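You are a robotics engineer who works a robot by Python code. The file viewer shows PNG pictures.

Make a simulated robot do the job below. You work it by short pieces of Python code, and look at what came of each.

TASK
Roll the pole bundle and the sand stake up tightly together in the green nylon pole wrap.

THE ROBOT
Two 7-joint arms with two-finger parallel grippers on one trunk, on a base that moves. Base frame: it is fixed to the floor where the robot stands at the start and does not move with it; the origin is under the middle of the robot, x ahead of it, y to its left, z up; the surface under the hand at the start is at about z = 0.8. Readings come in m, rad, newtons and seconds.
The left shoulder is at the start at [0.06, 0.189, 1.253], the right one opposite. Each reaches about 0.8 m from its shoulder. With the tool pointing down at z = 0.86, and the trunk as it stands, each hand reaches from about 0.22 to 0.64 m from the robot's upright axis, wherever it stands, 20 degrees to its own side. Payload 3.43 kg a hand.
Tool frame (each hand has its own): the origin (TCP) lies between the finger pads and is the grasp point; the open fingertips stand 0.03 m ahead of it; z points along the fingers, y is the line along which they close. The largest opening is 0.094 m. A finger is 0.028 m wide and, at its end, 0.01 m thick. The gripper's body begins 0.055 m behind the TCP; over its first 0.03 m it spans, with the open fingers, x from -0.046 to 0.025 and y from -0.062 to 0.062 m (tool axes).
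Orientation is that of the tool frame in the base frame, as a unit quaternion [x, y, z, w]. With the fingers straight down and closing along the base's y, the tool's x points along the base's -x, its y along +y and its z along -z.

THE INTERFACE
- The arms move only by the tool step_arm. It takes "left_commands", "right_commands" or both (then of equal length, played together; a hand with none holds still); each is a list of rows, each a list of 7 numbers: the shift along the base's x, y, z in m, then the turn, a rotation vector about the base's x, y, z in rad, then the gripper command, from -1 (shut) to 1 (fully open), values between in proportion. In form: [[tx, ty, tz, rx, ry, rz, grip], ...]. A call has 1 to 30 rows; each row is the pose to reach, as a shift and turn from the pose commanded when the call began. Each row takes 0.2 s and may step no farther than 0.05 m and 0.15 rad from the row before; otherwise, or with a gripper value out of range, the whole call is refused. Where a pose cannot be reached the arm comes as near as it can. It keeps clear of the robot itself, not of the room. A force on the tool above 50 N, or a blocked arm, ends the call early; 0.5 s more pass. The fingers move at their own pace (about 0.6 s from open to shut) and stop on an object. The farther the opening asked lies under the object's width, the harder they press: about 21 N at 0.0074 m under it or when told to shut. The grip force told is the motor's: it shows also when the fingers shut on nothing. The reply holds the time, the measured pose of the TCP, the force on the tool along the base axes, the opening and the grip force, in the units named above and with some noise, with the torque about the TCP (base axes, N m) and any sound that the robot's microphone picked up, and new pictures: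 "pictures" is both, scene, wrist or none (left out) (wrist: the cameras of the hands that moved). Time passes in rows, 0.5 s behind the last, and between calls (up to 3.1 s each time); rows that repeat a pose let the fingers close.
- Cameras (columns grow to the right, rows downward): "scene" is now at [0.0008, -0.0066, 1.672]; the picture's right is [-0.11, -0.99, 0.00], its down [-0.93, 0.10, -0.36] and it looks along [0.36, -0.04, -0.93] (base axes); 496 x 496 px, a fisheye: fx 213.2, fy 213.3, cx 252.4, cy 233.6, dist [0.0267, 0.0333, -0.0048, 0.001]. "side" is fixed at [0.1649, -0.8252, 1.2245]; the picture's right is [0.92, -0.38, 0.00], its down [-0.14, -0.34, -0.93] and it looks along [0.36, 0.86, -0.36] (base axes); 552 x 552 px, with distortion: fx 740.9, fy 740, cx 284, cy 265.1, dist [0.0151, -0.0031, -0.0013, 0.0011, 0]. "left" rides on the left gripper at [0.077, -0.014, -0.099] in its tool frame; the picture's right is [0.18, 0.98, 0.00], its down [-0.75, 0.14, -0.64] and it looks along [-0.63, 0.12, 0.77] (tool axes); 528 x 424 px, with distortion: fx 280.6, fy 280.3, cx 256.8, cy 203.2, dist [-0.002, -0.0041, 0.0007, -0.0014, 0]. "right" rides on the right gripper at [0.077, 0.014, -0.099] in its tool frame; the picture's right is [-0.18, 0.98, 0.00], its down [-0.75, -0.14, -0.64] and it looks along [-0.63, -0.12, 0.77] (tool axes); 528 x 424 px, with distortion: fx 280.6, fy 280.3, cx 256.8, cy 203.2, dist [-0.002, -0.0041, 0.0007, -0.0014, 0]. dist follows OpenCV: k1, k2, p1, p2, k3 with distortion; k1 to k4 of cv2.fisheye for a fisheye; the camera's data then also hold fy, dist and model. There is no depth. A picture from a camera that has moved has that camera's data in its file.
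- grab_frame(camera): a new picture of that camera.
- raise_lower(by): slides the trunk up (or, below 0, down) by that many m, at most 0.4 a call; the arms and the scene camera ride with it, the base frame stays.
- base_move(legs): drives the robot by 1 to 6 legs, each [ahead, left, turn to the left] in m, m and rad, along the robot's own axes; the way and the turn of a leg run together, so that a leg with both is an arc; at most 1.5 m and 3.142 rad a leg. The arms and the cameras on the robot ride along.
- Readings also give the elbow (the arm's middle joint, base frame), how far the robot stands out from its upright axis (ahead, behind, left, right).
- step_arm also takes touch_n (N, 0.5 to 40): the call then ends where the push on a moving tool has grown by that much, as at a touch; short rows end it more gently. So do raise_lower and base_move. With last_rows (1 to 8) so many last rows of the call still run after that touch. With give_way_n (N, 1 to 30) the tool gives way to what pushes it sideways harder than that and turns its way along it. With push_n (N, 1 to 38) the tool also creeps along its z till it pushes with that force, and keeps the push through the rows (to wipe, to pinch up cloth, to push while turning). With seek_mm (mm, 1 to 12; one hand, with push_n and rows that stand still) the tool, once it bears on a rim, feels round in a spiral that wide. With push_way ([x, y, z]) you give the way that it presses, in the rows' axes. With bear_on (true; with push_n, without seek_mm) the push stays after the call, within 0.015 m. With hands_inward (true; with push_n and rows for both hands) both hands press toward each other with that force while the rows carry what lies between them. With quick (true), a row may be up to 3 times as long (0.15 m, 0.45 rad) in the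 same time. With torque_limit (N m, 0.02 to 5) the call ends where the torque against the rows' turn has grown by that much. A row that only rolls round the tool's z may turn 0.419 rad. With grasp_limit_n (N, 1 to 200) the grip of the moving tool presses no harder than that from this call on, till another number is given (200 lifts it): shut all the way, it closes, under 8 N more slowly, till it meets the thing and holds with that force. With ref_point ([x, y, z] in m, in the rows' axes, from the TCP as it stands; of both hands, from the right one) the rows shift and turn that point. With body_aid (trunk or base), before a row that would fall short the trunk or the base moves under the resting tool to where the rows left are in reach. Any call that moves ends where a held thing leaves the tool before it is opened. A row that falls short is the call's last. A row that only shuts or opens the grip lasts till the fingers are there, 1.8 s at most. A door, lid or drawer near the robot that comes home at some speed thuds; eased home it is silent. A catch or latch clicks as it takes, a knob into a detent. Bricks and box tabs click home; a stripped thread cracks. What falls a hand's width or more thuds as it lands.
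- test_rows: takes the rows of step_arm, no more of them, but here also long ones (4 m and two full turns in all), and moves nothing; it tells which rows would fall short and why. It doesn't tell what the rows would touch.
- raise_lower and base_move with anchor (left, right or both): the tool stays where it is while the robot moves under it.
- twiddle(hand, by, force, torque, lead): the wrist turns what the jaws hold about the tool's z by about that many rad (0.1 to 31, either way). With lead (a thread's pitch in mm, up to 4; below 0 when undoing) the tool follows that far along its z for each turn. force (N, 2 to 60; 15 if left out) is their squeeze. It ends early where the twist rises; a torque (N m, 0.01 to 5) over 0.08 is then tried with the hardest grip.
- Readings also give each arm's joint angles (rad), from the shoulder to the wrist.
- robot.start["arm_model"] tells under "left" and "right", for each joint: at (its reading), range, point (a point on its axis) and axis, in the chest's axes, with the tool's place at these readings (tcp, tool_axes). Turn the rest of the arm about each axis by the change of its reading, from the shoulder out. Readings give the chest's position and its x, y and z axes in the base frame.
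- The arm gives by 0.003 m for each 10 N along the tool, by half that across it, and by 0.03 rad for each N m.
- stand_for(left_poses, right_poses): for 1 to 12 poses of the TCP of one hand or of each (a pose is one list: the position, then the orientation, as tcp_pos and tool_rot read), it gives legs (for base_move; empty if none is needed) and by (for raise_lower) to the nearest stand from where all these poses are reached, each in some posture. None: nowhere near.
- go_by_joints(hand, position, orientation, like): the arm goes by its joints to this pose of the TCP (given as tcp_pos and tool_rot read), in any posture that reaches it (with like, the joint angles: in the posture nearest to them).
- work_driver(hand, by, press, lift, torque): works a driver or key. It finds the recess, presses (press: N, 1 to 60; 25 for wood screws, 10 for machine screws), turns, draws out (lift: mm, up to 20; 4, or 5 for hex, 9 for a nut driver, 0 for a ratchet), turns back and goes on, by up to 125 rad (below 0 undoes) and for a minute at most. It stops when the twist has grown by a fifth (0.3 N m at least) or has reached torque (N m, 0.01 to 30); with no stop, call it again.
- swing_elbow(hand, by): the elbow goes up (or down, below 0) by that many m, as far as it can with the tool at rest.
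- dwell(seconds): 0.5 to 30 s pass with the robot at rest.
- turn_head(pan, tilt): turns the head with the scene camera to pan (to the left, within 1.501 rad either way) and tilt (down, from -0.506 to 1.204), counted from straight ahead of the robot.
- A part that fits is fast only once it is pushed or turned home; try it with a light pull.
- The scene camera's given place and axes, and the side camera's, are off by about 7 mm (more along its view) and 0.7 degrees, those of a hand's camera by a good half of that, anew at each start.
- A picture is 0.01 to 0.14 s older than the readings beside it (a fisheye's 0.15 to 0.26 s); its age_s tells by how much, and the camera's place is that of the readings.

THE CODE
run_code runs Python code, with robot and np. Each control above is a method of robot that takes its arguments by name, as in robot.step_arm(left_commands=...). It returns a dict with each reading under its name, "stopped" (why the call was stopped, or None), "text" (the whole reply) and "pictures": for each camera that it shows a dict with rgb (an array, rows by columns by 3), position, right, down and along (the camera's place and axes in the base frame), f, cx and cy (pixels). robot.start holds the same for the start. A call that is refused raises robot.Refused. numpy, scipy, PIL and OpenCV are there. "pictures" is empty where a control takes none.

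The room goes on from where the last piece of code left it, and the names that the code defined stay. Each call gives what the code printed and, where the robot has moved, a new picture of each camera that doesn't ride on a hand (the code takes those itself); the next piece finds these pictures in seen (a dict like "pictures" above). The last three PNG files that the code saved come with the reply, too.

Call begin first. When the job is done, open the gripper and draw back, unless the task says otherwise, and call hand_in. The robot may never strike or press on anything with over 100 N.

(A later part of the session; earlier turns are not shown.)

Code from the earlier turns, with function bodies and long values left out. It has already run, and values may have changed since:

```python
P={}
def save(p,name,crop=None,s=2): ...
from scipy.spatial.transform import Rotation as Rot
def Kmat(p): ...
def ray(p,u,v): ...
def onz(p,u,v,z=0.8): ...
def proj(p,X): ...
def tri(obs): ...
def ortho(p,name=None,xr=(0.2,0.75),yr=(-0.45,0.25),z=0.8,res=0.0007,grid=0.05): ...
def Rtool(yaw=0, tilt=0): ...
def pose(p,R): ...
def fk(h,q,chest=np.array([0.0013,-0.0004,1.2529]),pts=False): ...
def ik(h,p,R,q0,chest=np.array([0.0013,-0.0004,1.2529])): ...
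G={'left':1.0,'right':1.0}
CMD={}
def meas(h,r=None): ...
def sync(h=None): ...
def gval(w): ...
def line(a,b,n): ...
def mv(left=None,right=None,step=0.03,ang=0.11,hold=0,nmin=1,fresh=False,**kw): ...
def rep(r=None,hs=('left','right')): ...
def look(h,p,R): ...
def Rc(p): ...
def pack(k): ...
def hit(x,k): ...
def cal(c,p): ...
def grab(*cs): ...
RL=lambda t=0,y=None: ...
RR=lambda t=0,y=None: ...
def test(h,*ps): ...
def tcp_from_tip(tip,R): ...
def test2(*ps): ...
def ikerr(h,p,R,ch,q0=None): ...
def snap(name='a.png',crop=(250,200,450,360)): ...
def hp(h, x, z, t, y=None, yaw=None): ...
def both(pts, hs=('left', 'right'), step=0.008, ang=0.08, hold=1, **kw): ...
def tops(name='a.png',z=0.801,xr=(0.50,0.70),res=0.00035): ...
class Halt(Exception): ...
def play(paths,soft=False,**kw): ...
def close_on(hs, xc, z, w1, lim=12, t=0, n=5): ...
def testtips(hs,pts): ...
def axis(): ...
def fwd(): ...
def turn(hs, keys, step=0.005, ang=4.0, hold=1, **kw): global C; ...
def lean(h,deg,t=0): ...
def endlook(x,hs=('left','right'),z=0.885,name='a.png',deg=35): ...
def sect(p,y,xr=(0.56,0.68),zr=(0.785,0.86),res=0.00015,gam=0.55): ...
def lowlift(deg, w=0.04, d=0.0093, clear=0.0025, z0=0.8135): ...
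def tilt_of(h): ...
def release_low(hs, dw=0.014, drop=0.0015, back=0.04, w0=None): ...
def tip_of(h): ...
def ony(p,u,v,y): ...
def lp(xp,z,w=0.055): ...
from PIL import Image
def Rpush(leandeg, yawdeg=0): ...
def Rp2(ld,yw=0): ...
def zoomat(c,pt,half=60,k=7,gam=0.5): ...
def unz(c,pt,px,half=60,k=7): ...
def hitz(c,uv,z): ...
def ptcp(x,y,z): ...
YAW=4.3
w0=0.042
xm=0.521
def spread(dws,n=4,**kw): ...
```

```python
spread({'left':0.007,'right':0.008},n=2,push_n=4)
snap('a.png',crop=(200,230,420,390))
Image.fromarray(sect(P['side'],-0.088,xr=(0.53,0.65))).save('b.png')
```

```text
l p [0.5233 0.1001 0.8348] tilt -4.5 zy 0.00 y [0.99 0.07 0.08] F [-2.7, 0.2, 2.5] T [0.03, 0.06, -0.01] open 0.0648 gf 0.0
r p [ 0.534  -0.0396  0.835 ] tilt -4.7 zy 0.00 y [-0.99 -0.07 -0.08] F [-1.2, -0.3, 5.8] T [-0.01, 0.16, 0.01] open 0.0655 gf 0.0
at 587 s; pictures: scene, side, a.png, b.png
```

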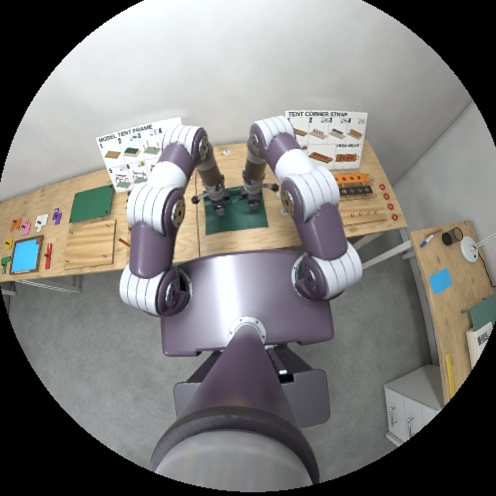

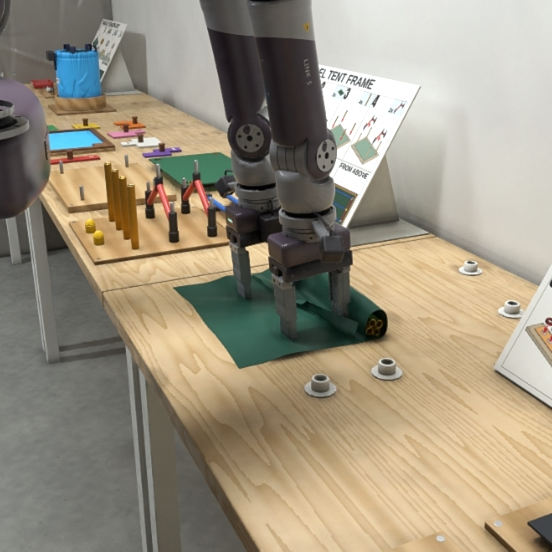

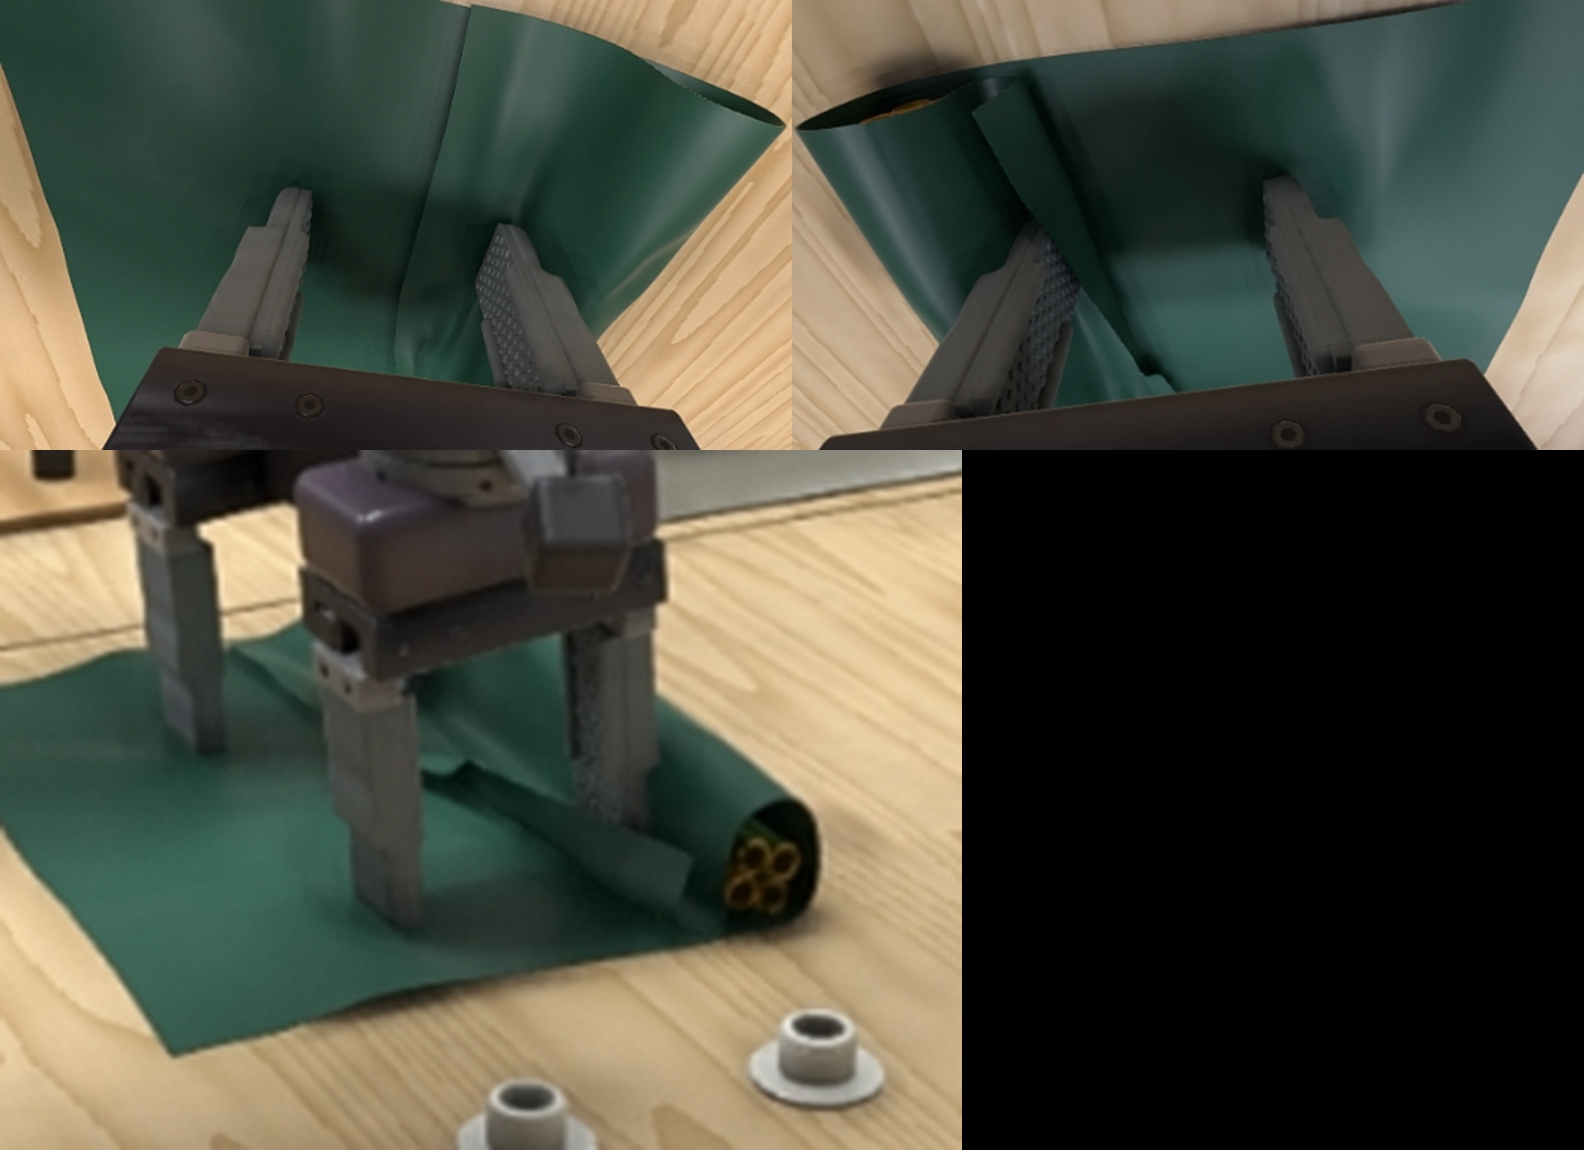

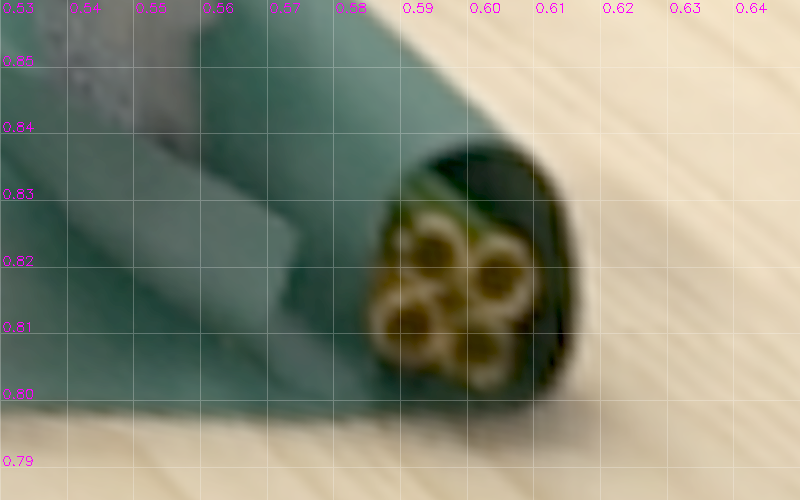

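```python
spread({'left':-0.0035,'right':-0.007},n=1,push_n=3)
p=CMD['right'][0].copy()
mv(right=(p+[0,0,0.05],None,None),step=0.006,verbose=False)
YL=0.097; YR_=-0.04
both([(0.592,0.862,0,gval(0.06))],hs=('right',),step=0.012,hold=2)
snap('a.png',crop=(200,230,420,390))
Image.fromarray(sect(P['side'],-0.088,xr=(0.53,0.65))).save('b.png')
```

```text
l p [0.522  0.1021 0.8339] tilt -4.3 zy 0.00 y [0.99 0.07 0.07] F [0.3, 0.0, 3.3] T [0.02, 0.08, -0.01] open 0.0618 gf 0.0
r p [ 0.5308 -0.0395  0.8352] tilt -4.9 zy 0.00 y [-0.99 -0.07 -0.08] F [1.9, -0.2, 3.2] T [0.0, 0.1, 0.04] open 0.0584 gf 0.1
r p [ 0.5969 -0.0408  0.8904] tilt 0.1 zy 0.00 y [-1.   -0.07  0.  ] F [0.1, 1.2, 0.1] T [0.01, -0.01, 0.0] open 0.0595 gf 0.1
at 593 s; pictures: scene, side, a.png, b.png
```

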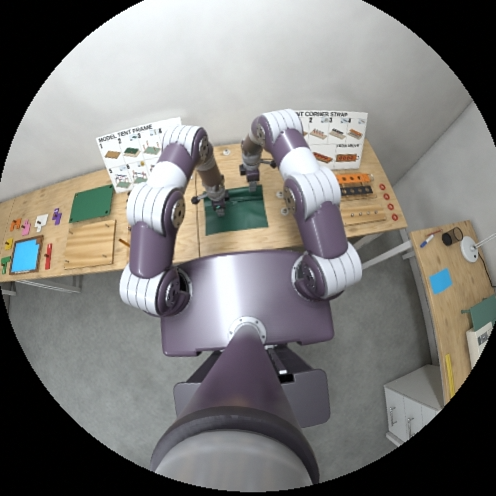

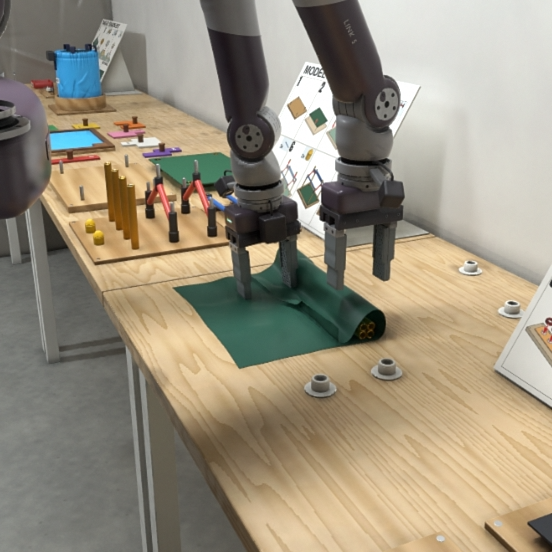

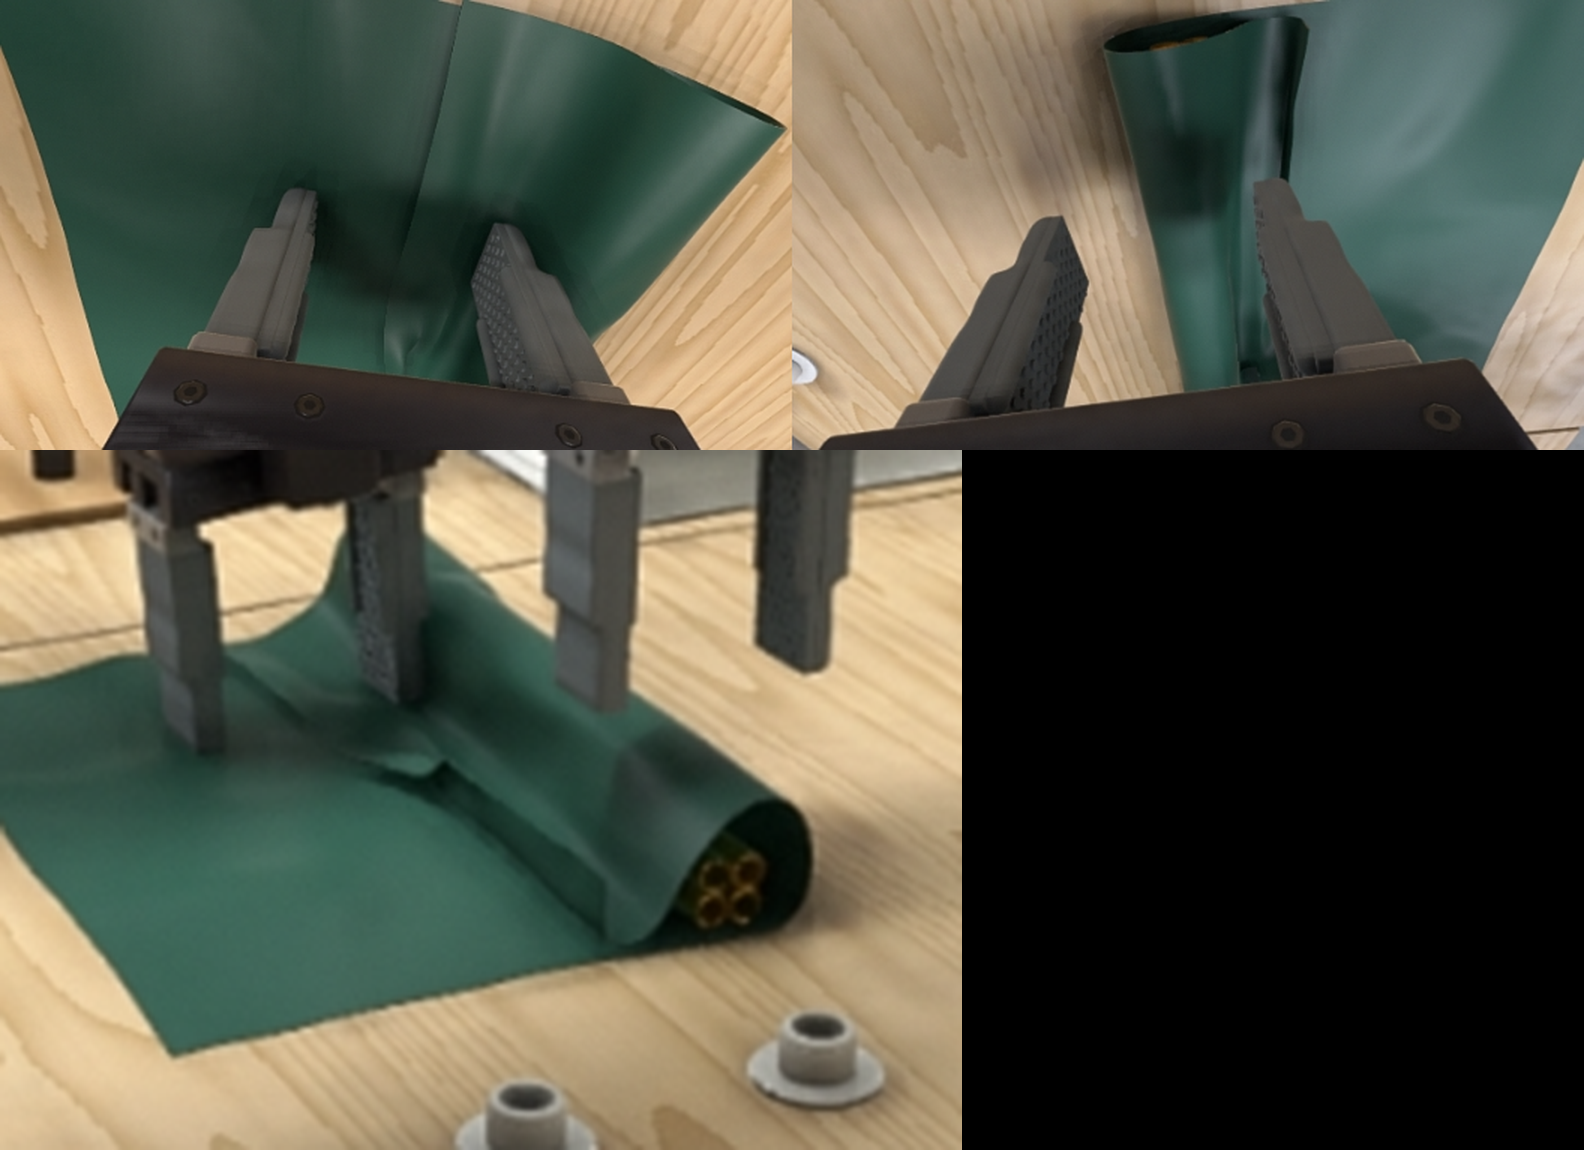

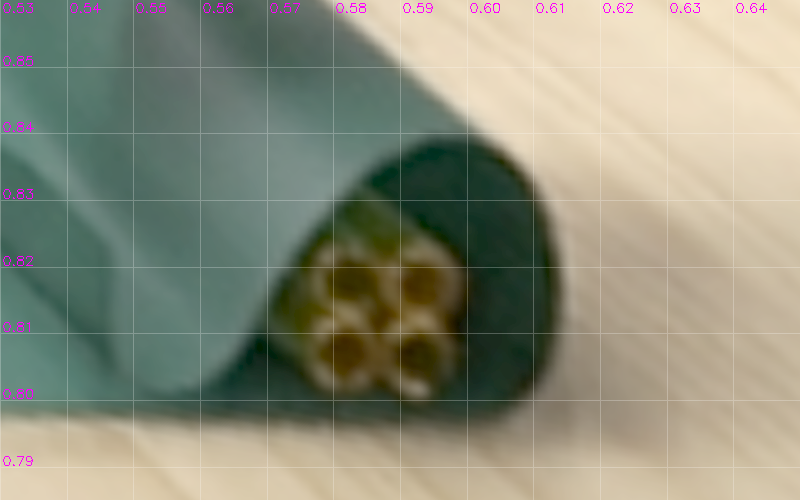

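```python
def rlook(x,y=-0.128,z=0.848,name='a.png',yend=-0.088):
    R=Rot.from_rotvec([0,0,np.radians(YAW)])*Rot.from_rotvec([np.radians(42),0,0])*RR(0,0)
    mv(right=([x,y+0.03,0.93],RR(),1),step=0.015,ang=0.06,verbose=False)
    mv(right=([x,y,0.92],R,1),step=0.015,ang=0.06,verbose=False)
    mv(right=([x,y,z],R,1),step=0.012,hold=3,verbose=False)
    grab('right')
    Image.fromarray(sect(P['right'],yend,xr=(x-0.065,x+0.055))).save(name)
rlook(0.595)
```

```text
at 599 s; pictures: scene, side, a.png
```

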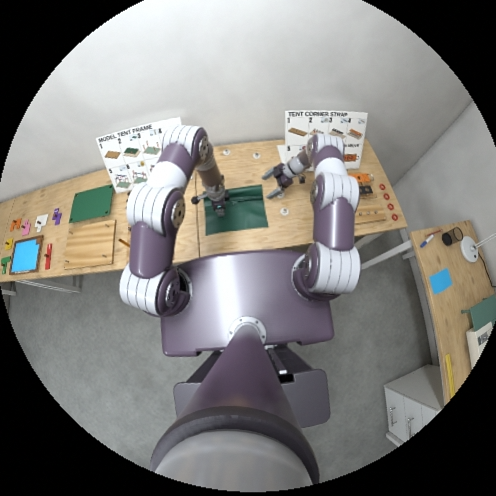

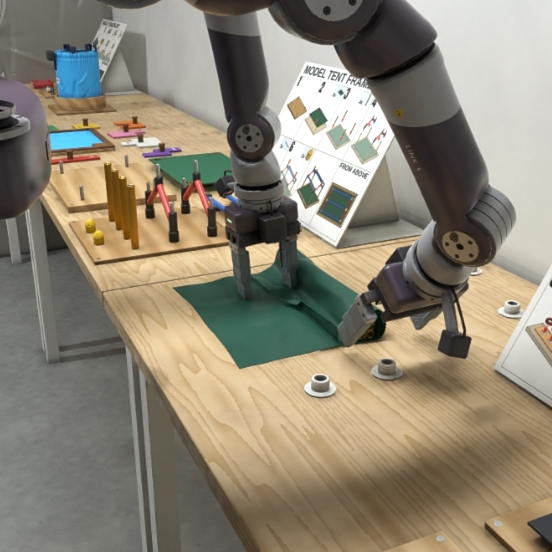

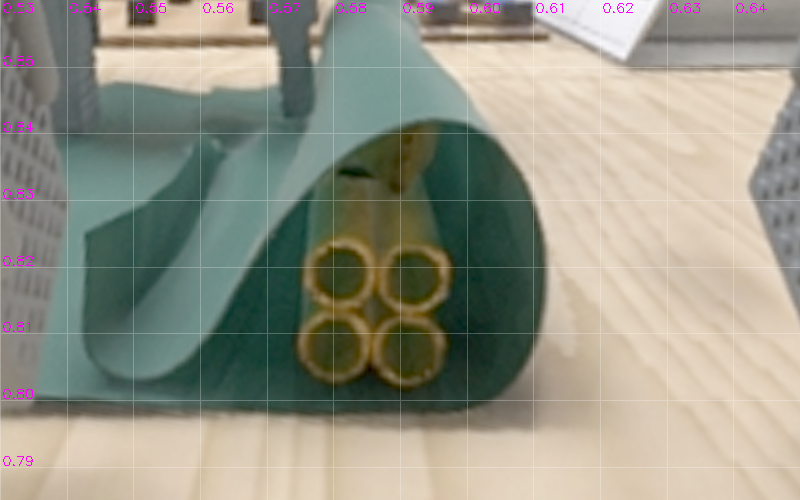

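```python
spread({'left':-0.005},n=1,push_n=2.5)
mv(left=(CMD['left'][0]+[0,0,0.06],None,None),step=0.006,verbose=False)
def llook(x,y=0.20,z=0.875,name='b.png',yend=0.174,ld=33):
    R=Rot.from_rotvec([0,0,np.radians(-4)])*Rot.from_rotvec([np.radians(-ld),0,0])*RL(0,0)
    mv(left=([x,y-0.04,0.94],RL(),1),step=0.015,ang=0.06,verbose=False)
    mv(left=([x,y,0.93],R,1),step=0.015,ang=0.06,verbose=False)
    mv(left=([x,y,z],R,1),step=0.012,hold=3,verbose=False)
    grab('left')
    Image.fromarray(sect(P['left'],yend,xr=(x-0.085,x+0.035))).save(name)
llook(0.60)
grab('right'); Image.fromarray(sect(P['right'],-0.088,xr=(0.53,0.65))).save('a.png')
Image.fromarray(ortho(P['left'],xr=(0.48,0.64),yr=(0.06,0.22),res=0.0002,grid=0.01,z=0.801)).save('c.png')
```

```text
l p [0.5194 0.0993 0.8343] tilt -4.8 zy 0.01 y [0.99 0.08 0.08] F [-0.3, 1.1, 2.7] T [0.0, 0.1, -0.02] open 0.0559 gf 0.0
at 610 s; pictures: scene, side, b.png, a.png, c.png
```

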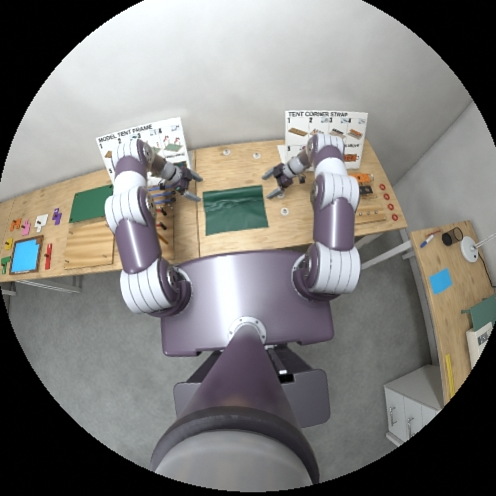

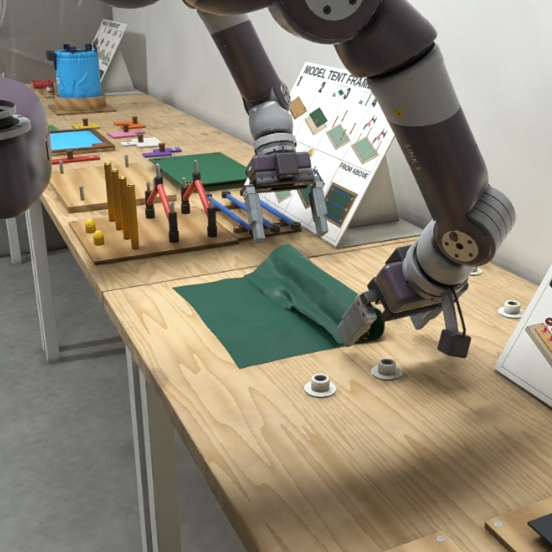

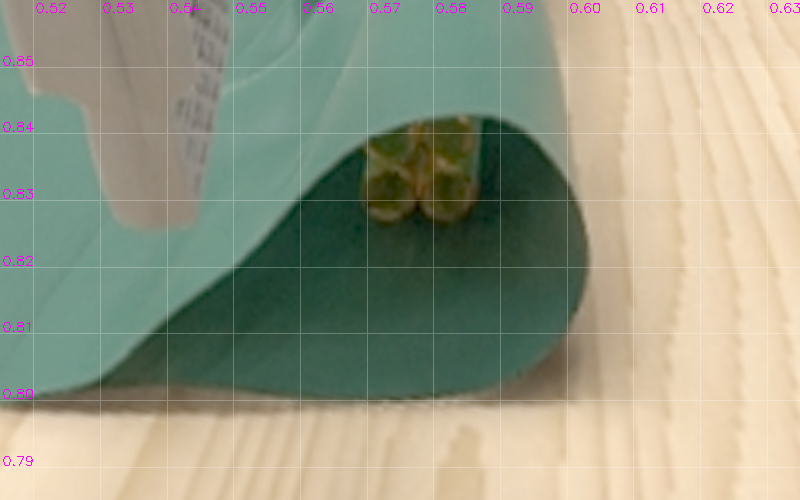

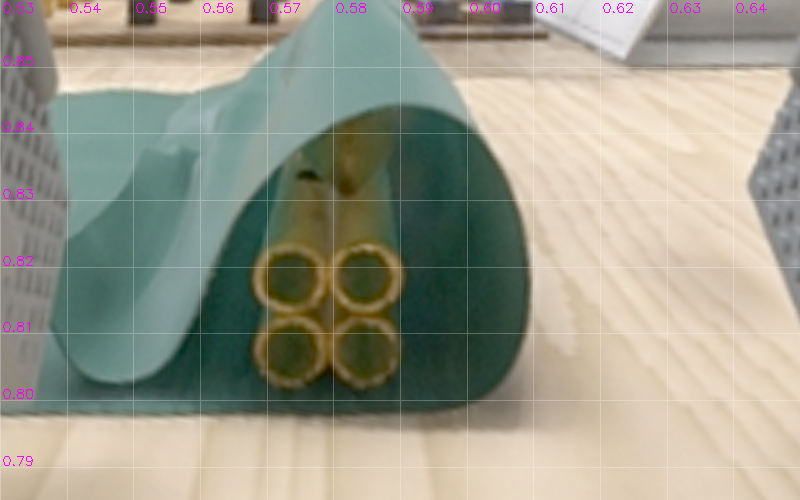

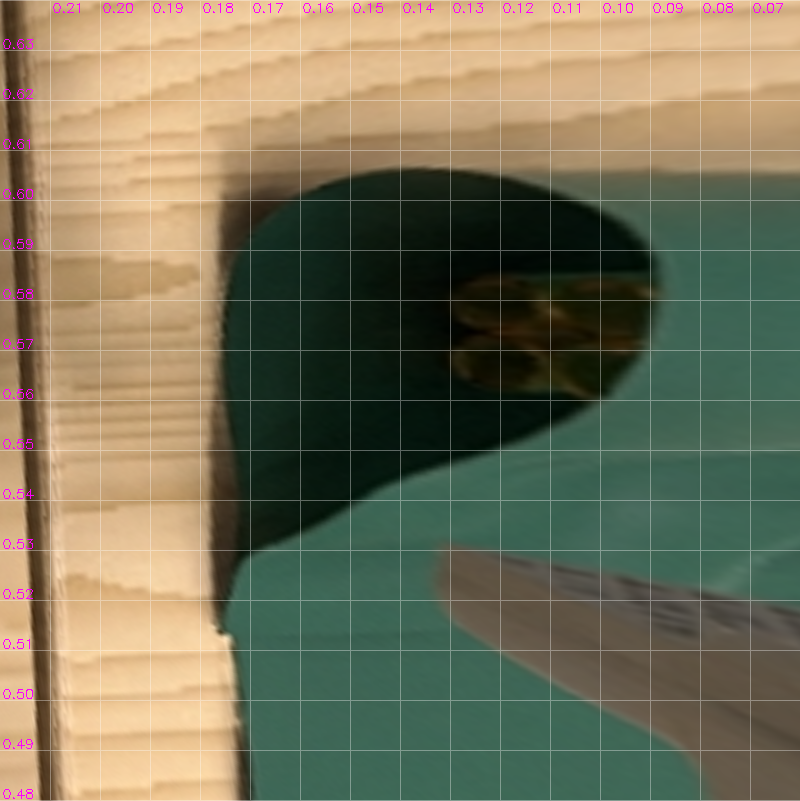

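```python
YAW=2.5
mv(left=([0.60,0.19,0.94],None,1),right=([0.595,-0.128,0.93],None,1),step=0.015,verbose=False)
mv(left=([0.45,0.13,0.96],RL(),gval(0.02)),right=([0.46,-0.06,0.96],RR(),gval(0.02)),step=0.015,ang=0.06,hold=2,verbose=False)
def press_drag(pl,pr,dx,dy,dyaw,n=24,f=3.0):
    mv(left=([*pl,0.84],RL(),None),right=([*pr,0.84],RR(),None),step=0.015,hold=2,verbose=False)
    mv(left=([*pl,0.832],RL(),None),right=([*pr,0.832],RR(),None),step=0.003,hold=1,verbose=False)
    play({h:[(CMD[h][0],CMD[h][1],G[h])]*5 for h in ('left','right')},push_n=f)
    mid=(CMD['left'][0]+CMD['right'][0])/2
    paths={h:[] for h in ('left','right')}
    for k in range(1,n+3):
        t=min(k/n,1); Q=Rot.from_rotvec([0,0,np.radians(dyaw)*t]); sh=np.array([dx,dy,0])*t
        for h in paths: paths[h].append((mid+sh+Q.apply(CMD[h][0]-mid),Q*CMD[h][1],G[h]))
    play(paths,push_n=f)
    mv(left=(CMD['left'][0]+[0,0,0.03],None,None),right=(CMD['right'][0]+[0,0,0.03],None,None),step=0.008,verbose=False)
press_drag((0.435,0.125),(0.445,-0.06),-0.06,0.0,-3.0)
YAW=0.0
mv(left=([0.46,0.13,0.96],RL(),1),right=([0.46,-0.07,0.96],RR(),1),step=0.015,hold=2)
grab('left','right'); tops('a.png',xr=(0.32,0.60))
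```

```text
l p [0.435  0.126  0.8317] tilt -0.1 zy -0.01 y [1.   0.05 0.  ] F [1.3, 0.1, 2.2] T [-0.01, 0.02, 0.01] open 0.0196 gf 0.1
r p [ 0.4444 -0.0579  0.8311] tilt -0.3 zy -0.03 y [-1.   -0.05 -0.  ] F [0.2, 0.2, 3.0] T [0.02, 0.0, 0.0] open 0.0195 gf 0.0
l p [0.3793 0.1263 0.8307] tilt 0.2 zy -0.00 y [ 1.   -0.01 -0.  ] F [0.3, 0.9, 4.2] T [0.02, 0.02, 0.01] open 0.0196 gf 0.1
r p [ 0.3795 -0.0596  0.8326] tilt -0.4 zy -0.02 y [-1.    0.01 -0.01] F [0.4, -0.1, 2.9] T [0.02, 0.0, -0.01] open 0.0195 gf 0.1
l p [0.4612 0.1305 0.9606] tilt 0.1 zy -0.00 y [ 1.   -0.01 -0.  ] F [-0.4, 0.1, 0.0] T [0.0, -0.03, -0.01] open 0.094 gf 0.0
r p [ 0.4587 -0.0691  0.9586] tilt 0.2 zy -0.01 y [-1.   -0.01  0.  ] F [0.0, -0.6, 0.4] T [0.02, 0.0, 0.0] open 0.0939 gf 0.1
at 628 s; pictures: scene, side, a.png
```

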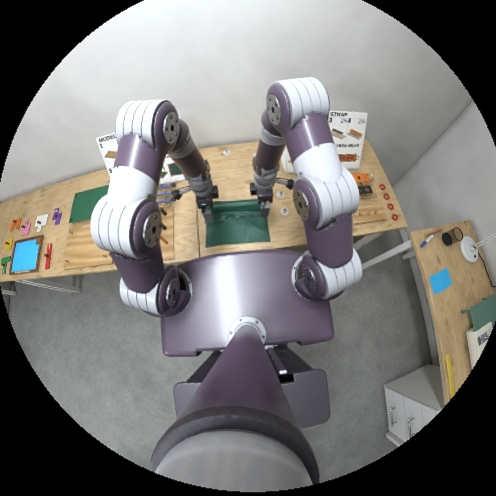

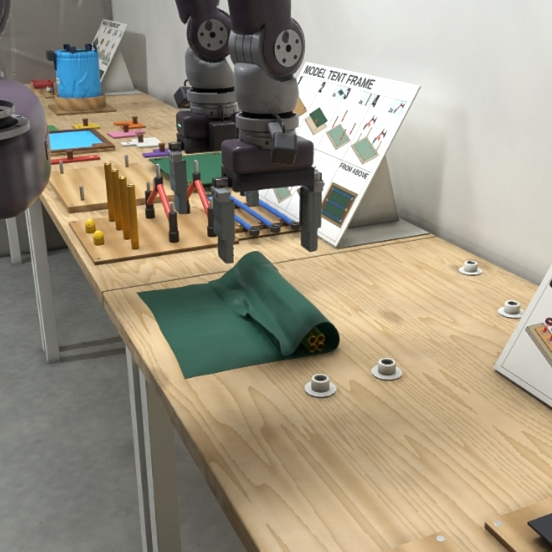

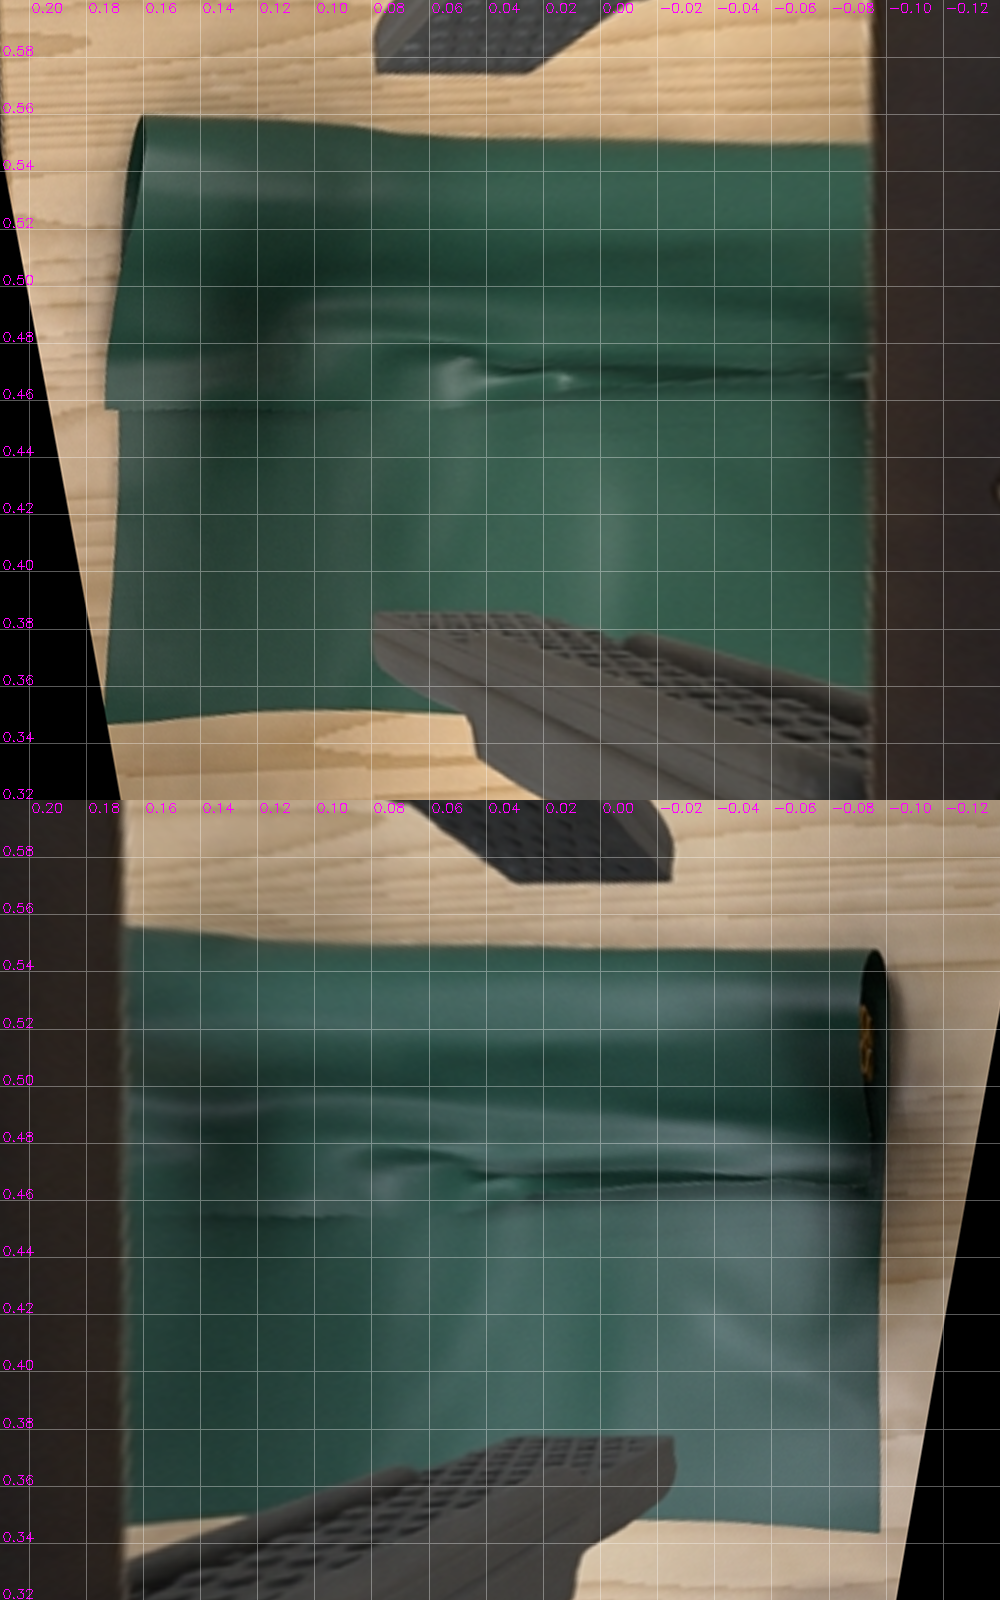

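```python
mv(left=([0.50,0.17,0.97],RL(),1),right=([0.466,-0.005,0.88],RR(),gval(0.024)),step=0.015,hold=1,verbose=False)
mv(right=([0.466,-0.005,0.836],RR(),None),step=0.006,hold=2)
snap('a.png',crop=(160,230,380,390))
mv(right=(None,None,-1),hold=6,grasp_limit_n=14)
mv(right=([0.468,-0.005,0.88],RR(),None),step=0.005,hold=2)
snap('b.png',crop=(160,210,380,390))
```

```text
r p [ 0.4656 -0.005   0.834 ] tilt 0.4 zy -0.01 y [-1.   -0.01  0.01] F [-0.3, -1.0, 0.3] T [-0.02, 0.03, 0.04] open 0.0241 gf 0.0
r p [ 0.4654 -0.0052  0.8335] tilt 0.2 zy -0.01 y [-1.  0.  0.] F [0.0, 0.1, 0.4] T [-0.04, -0.03, -0.03] open 0.002 gf 12.9
r p [ 0.4674 -0.0052  0.8781] tilt 0.4 zy -0.01 y [-1.    0.    0.01] F [0.6, 0.5, -1.0] T [0.03, -0.04, -0.03] open 0.002 gf 12.9
at 639 s; pictures: scene, side, a.png, b.png
```

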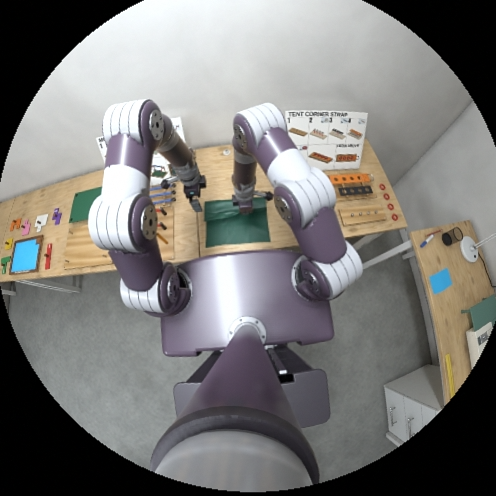

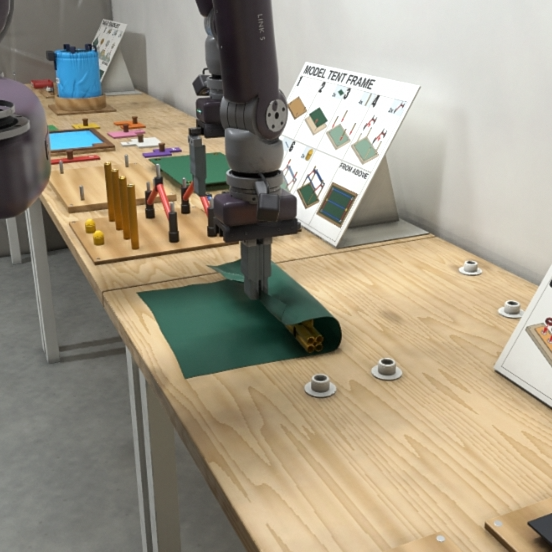

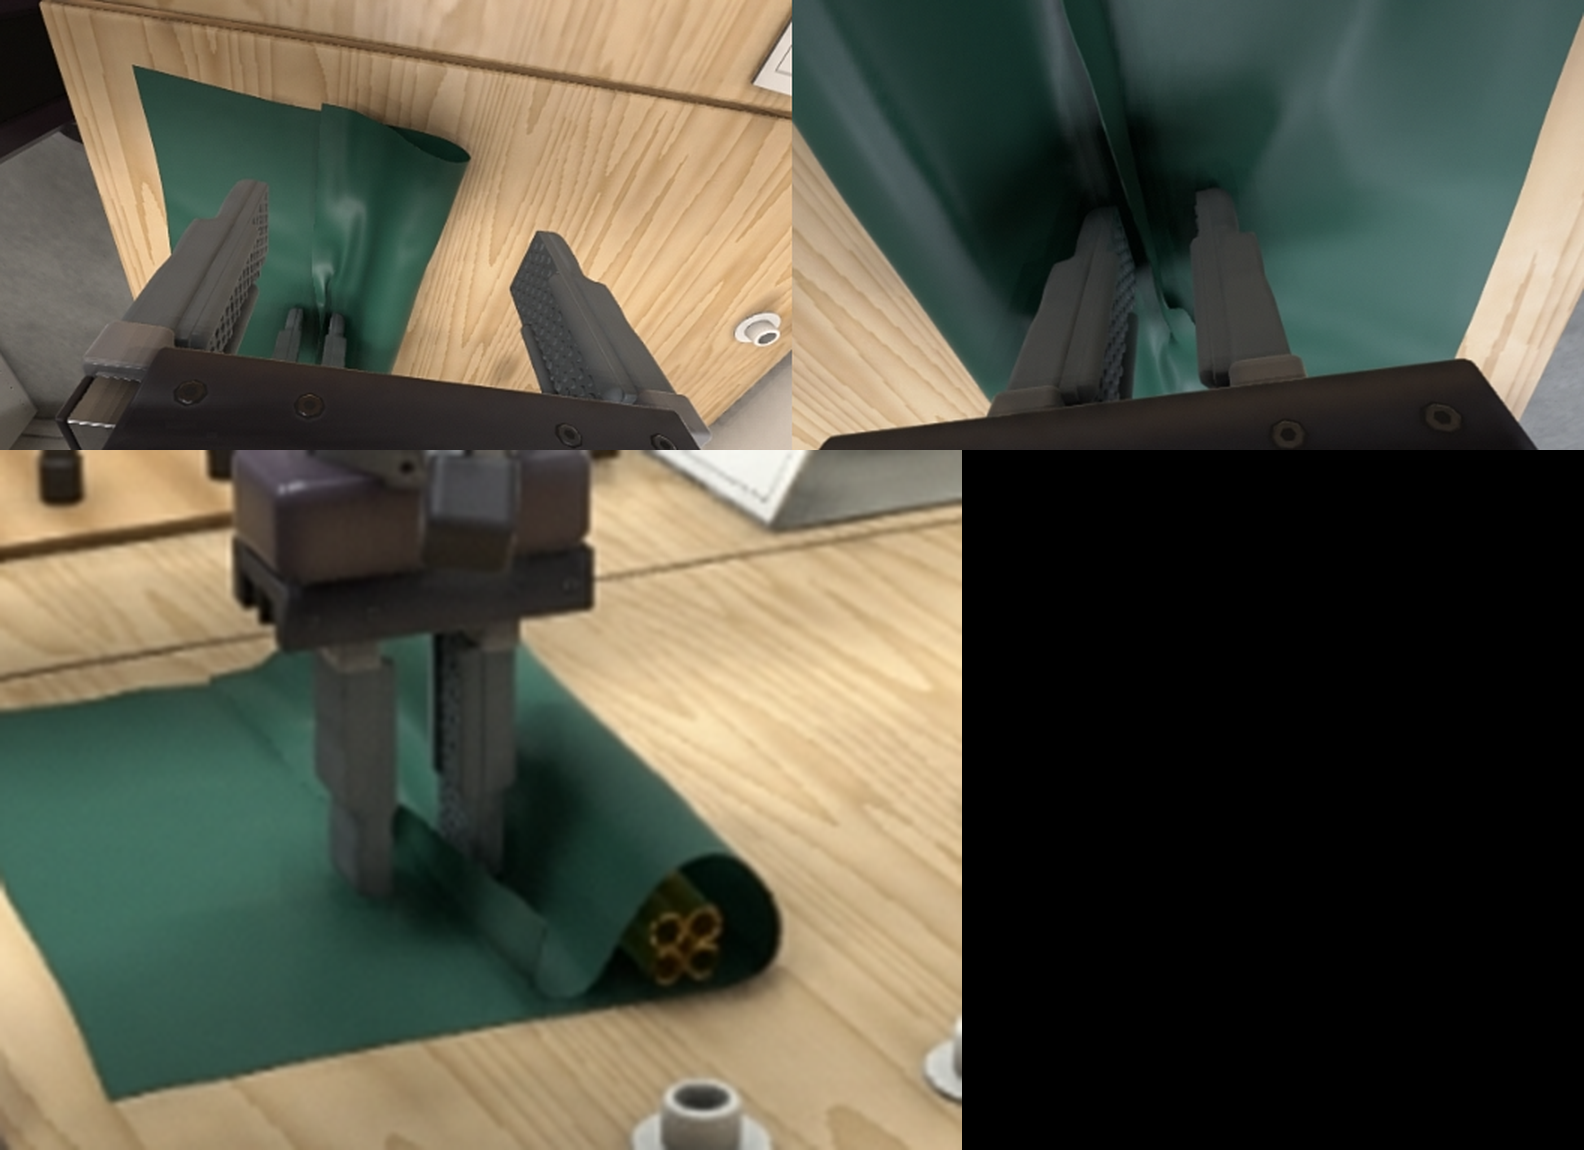

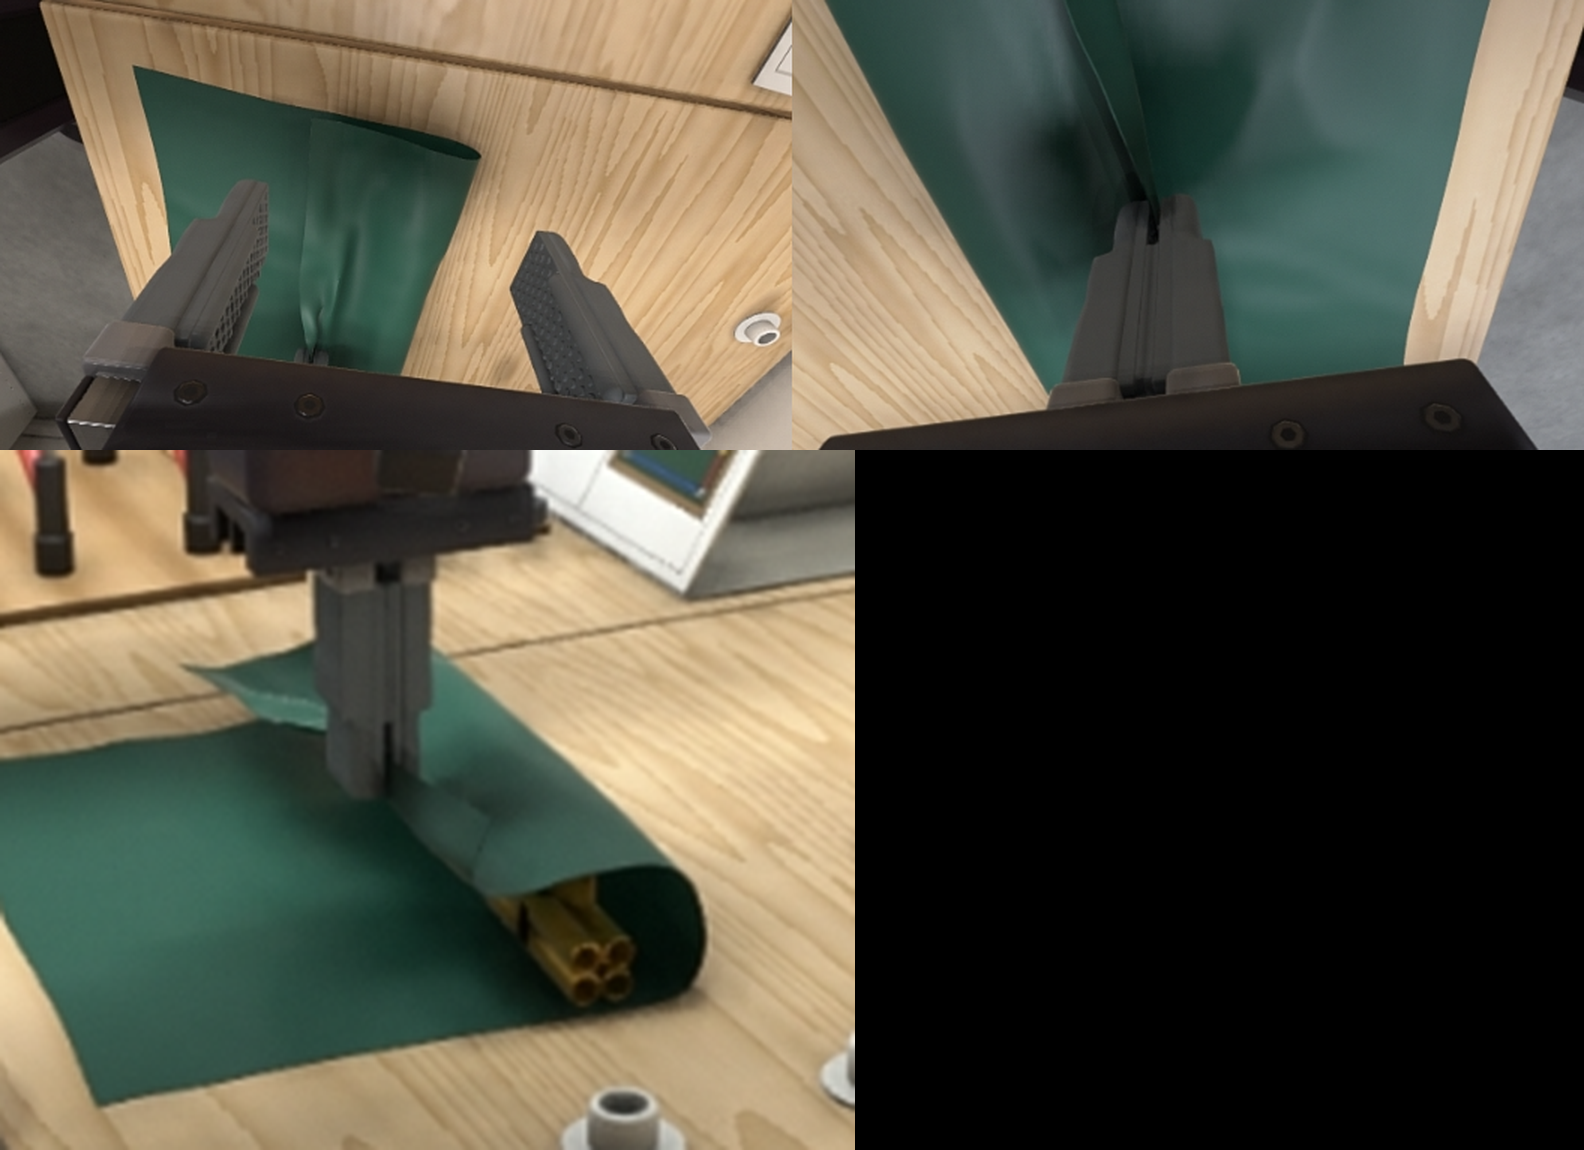

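```python
def tipsR(pts,h='right',y=-0.005,step=0.008,hold=2,**kw):
    global YL,YR_
    sv=(YL,YR_)
    if h=='right': YR_=y
    else: YL=y
    try: return both(pts,hs=(h,),step=step,hold=hold,**kw)
    finally: YL,YR_=sv
tipsR([(0.485,0.885,0,None),(0.53,0.912,0,None),(0.58,0.905,0,None)])
snap('a.png',crop=(160,180,420,390))
```

```text
r p [ 0.5801 -0.005   0.9328] tilt 0.4 zy -0.01 y [-1.    0.    0.01] F [0.1, -0.9, -0.5] T [0.01, 0.01, 0.0] open 0.002 gf 12.4
at 644 s; pictures: scene, side, a.png
```

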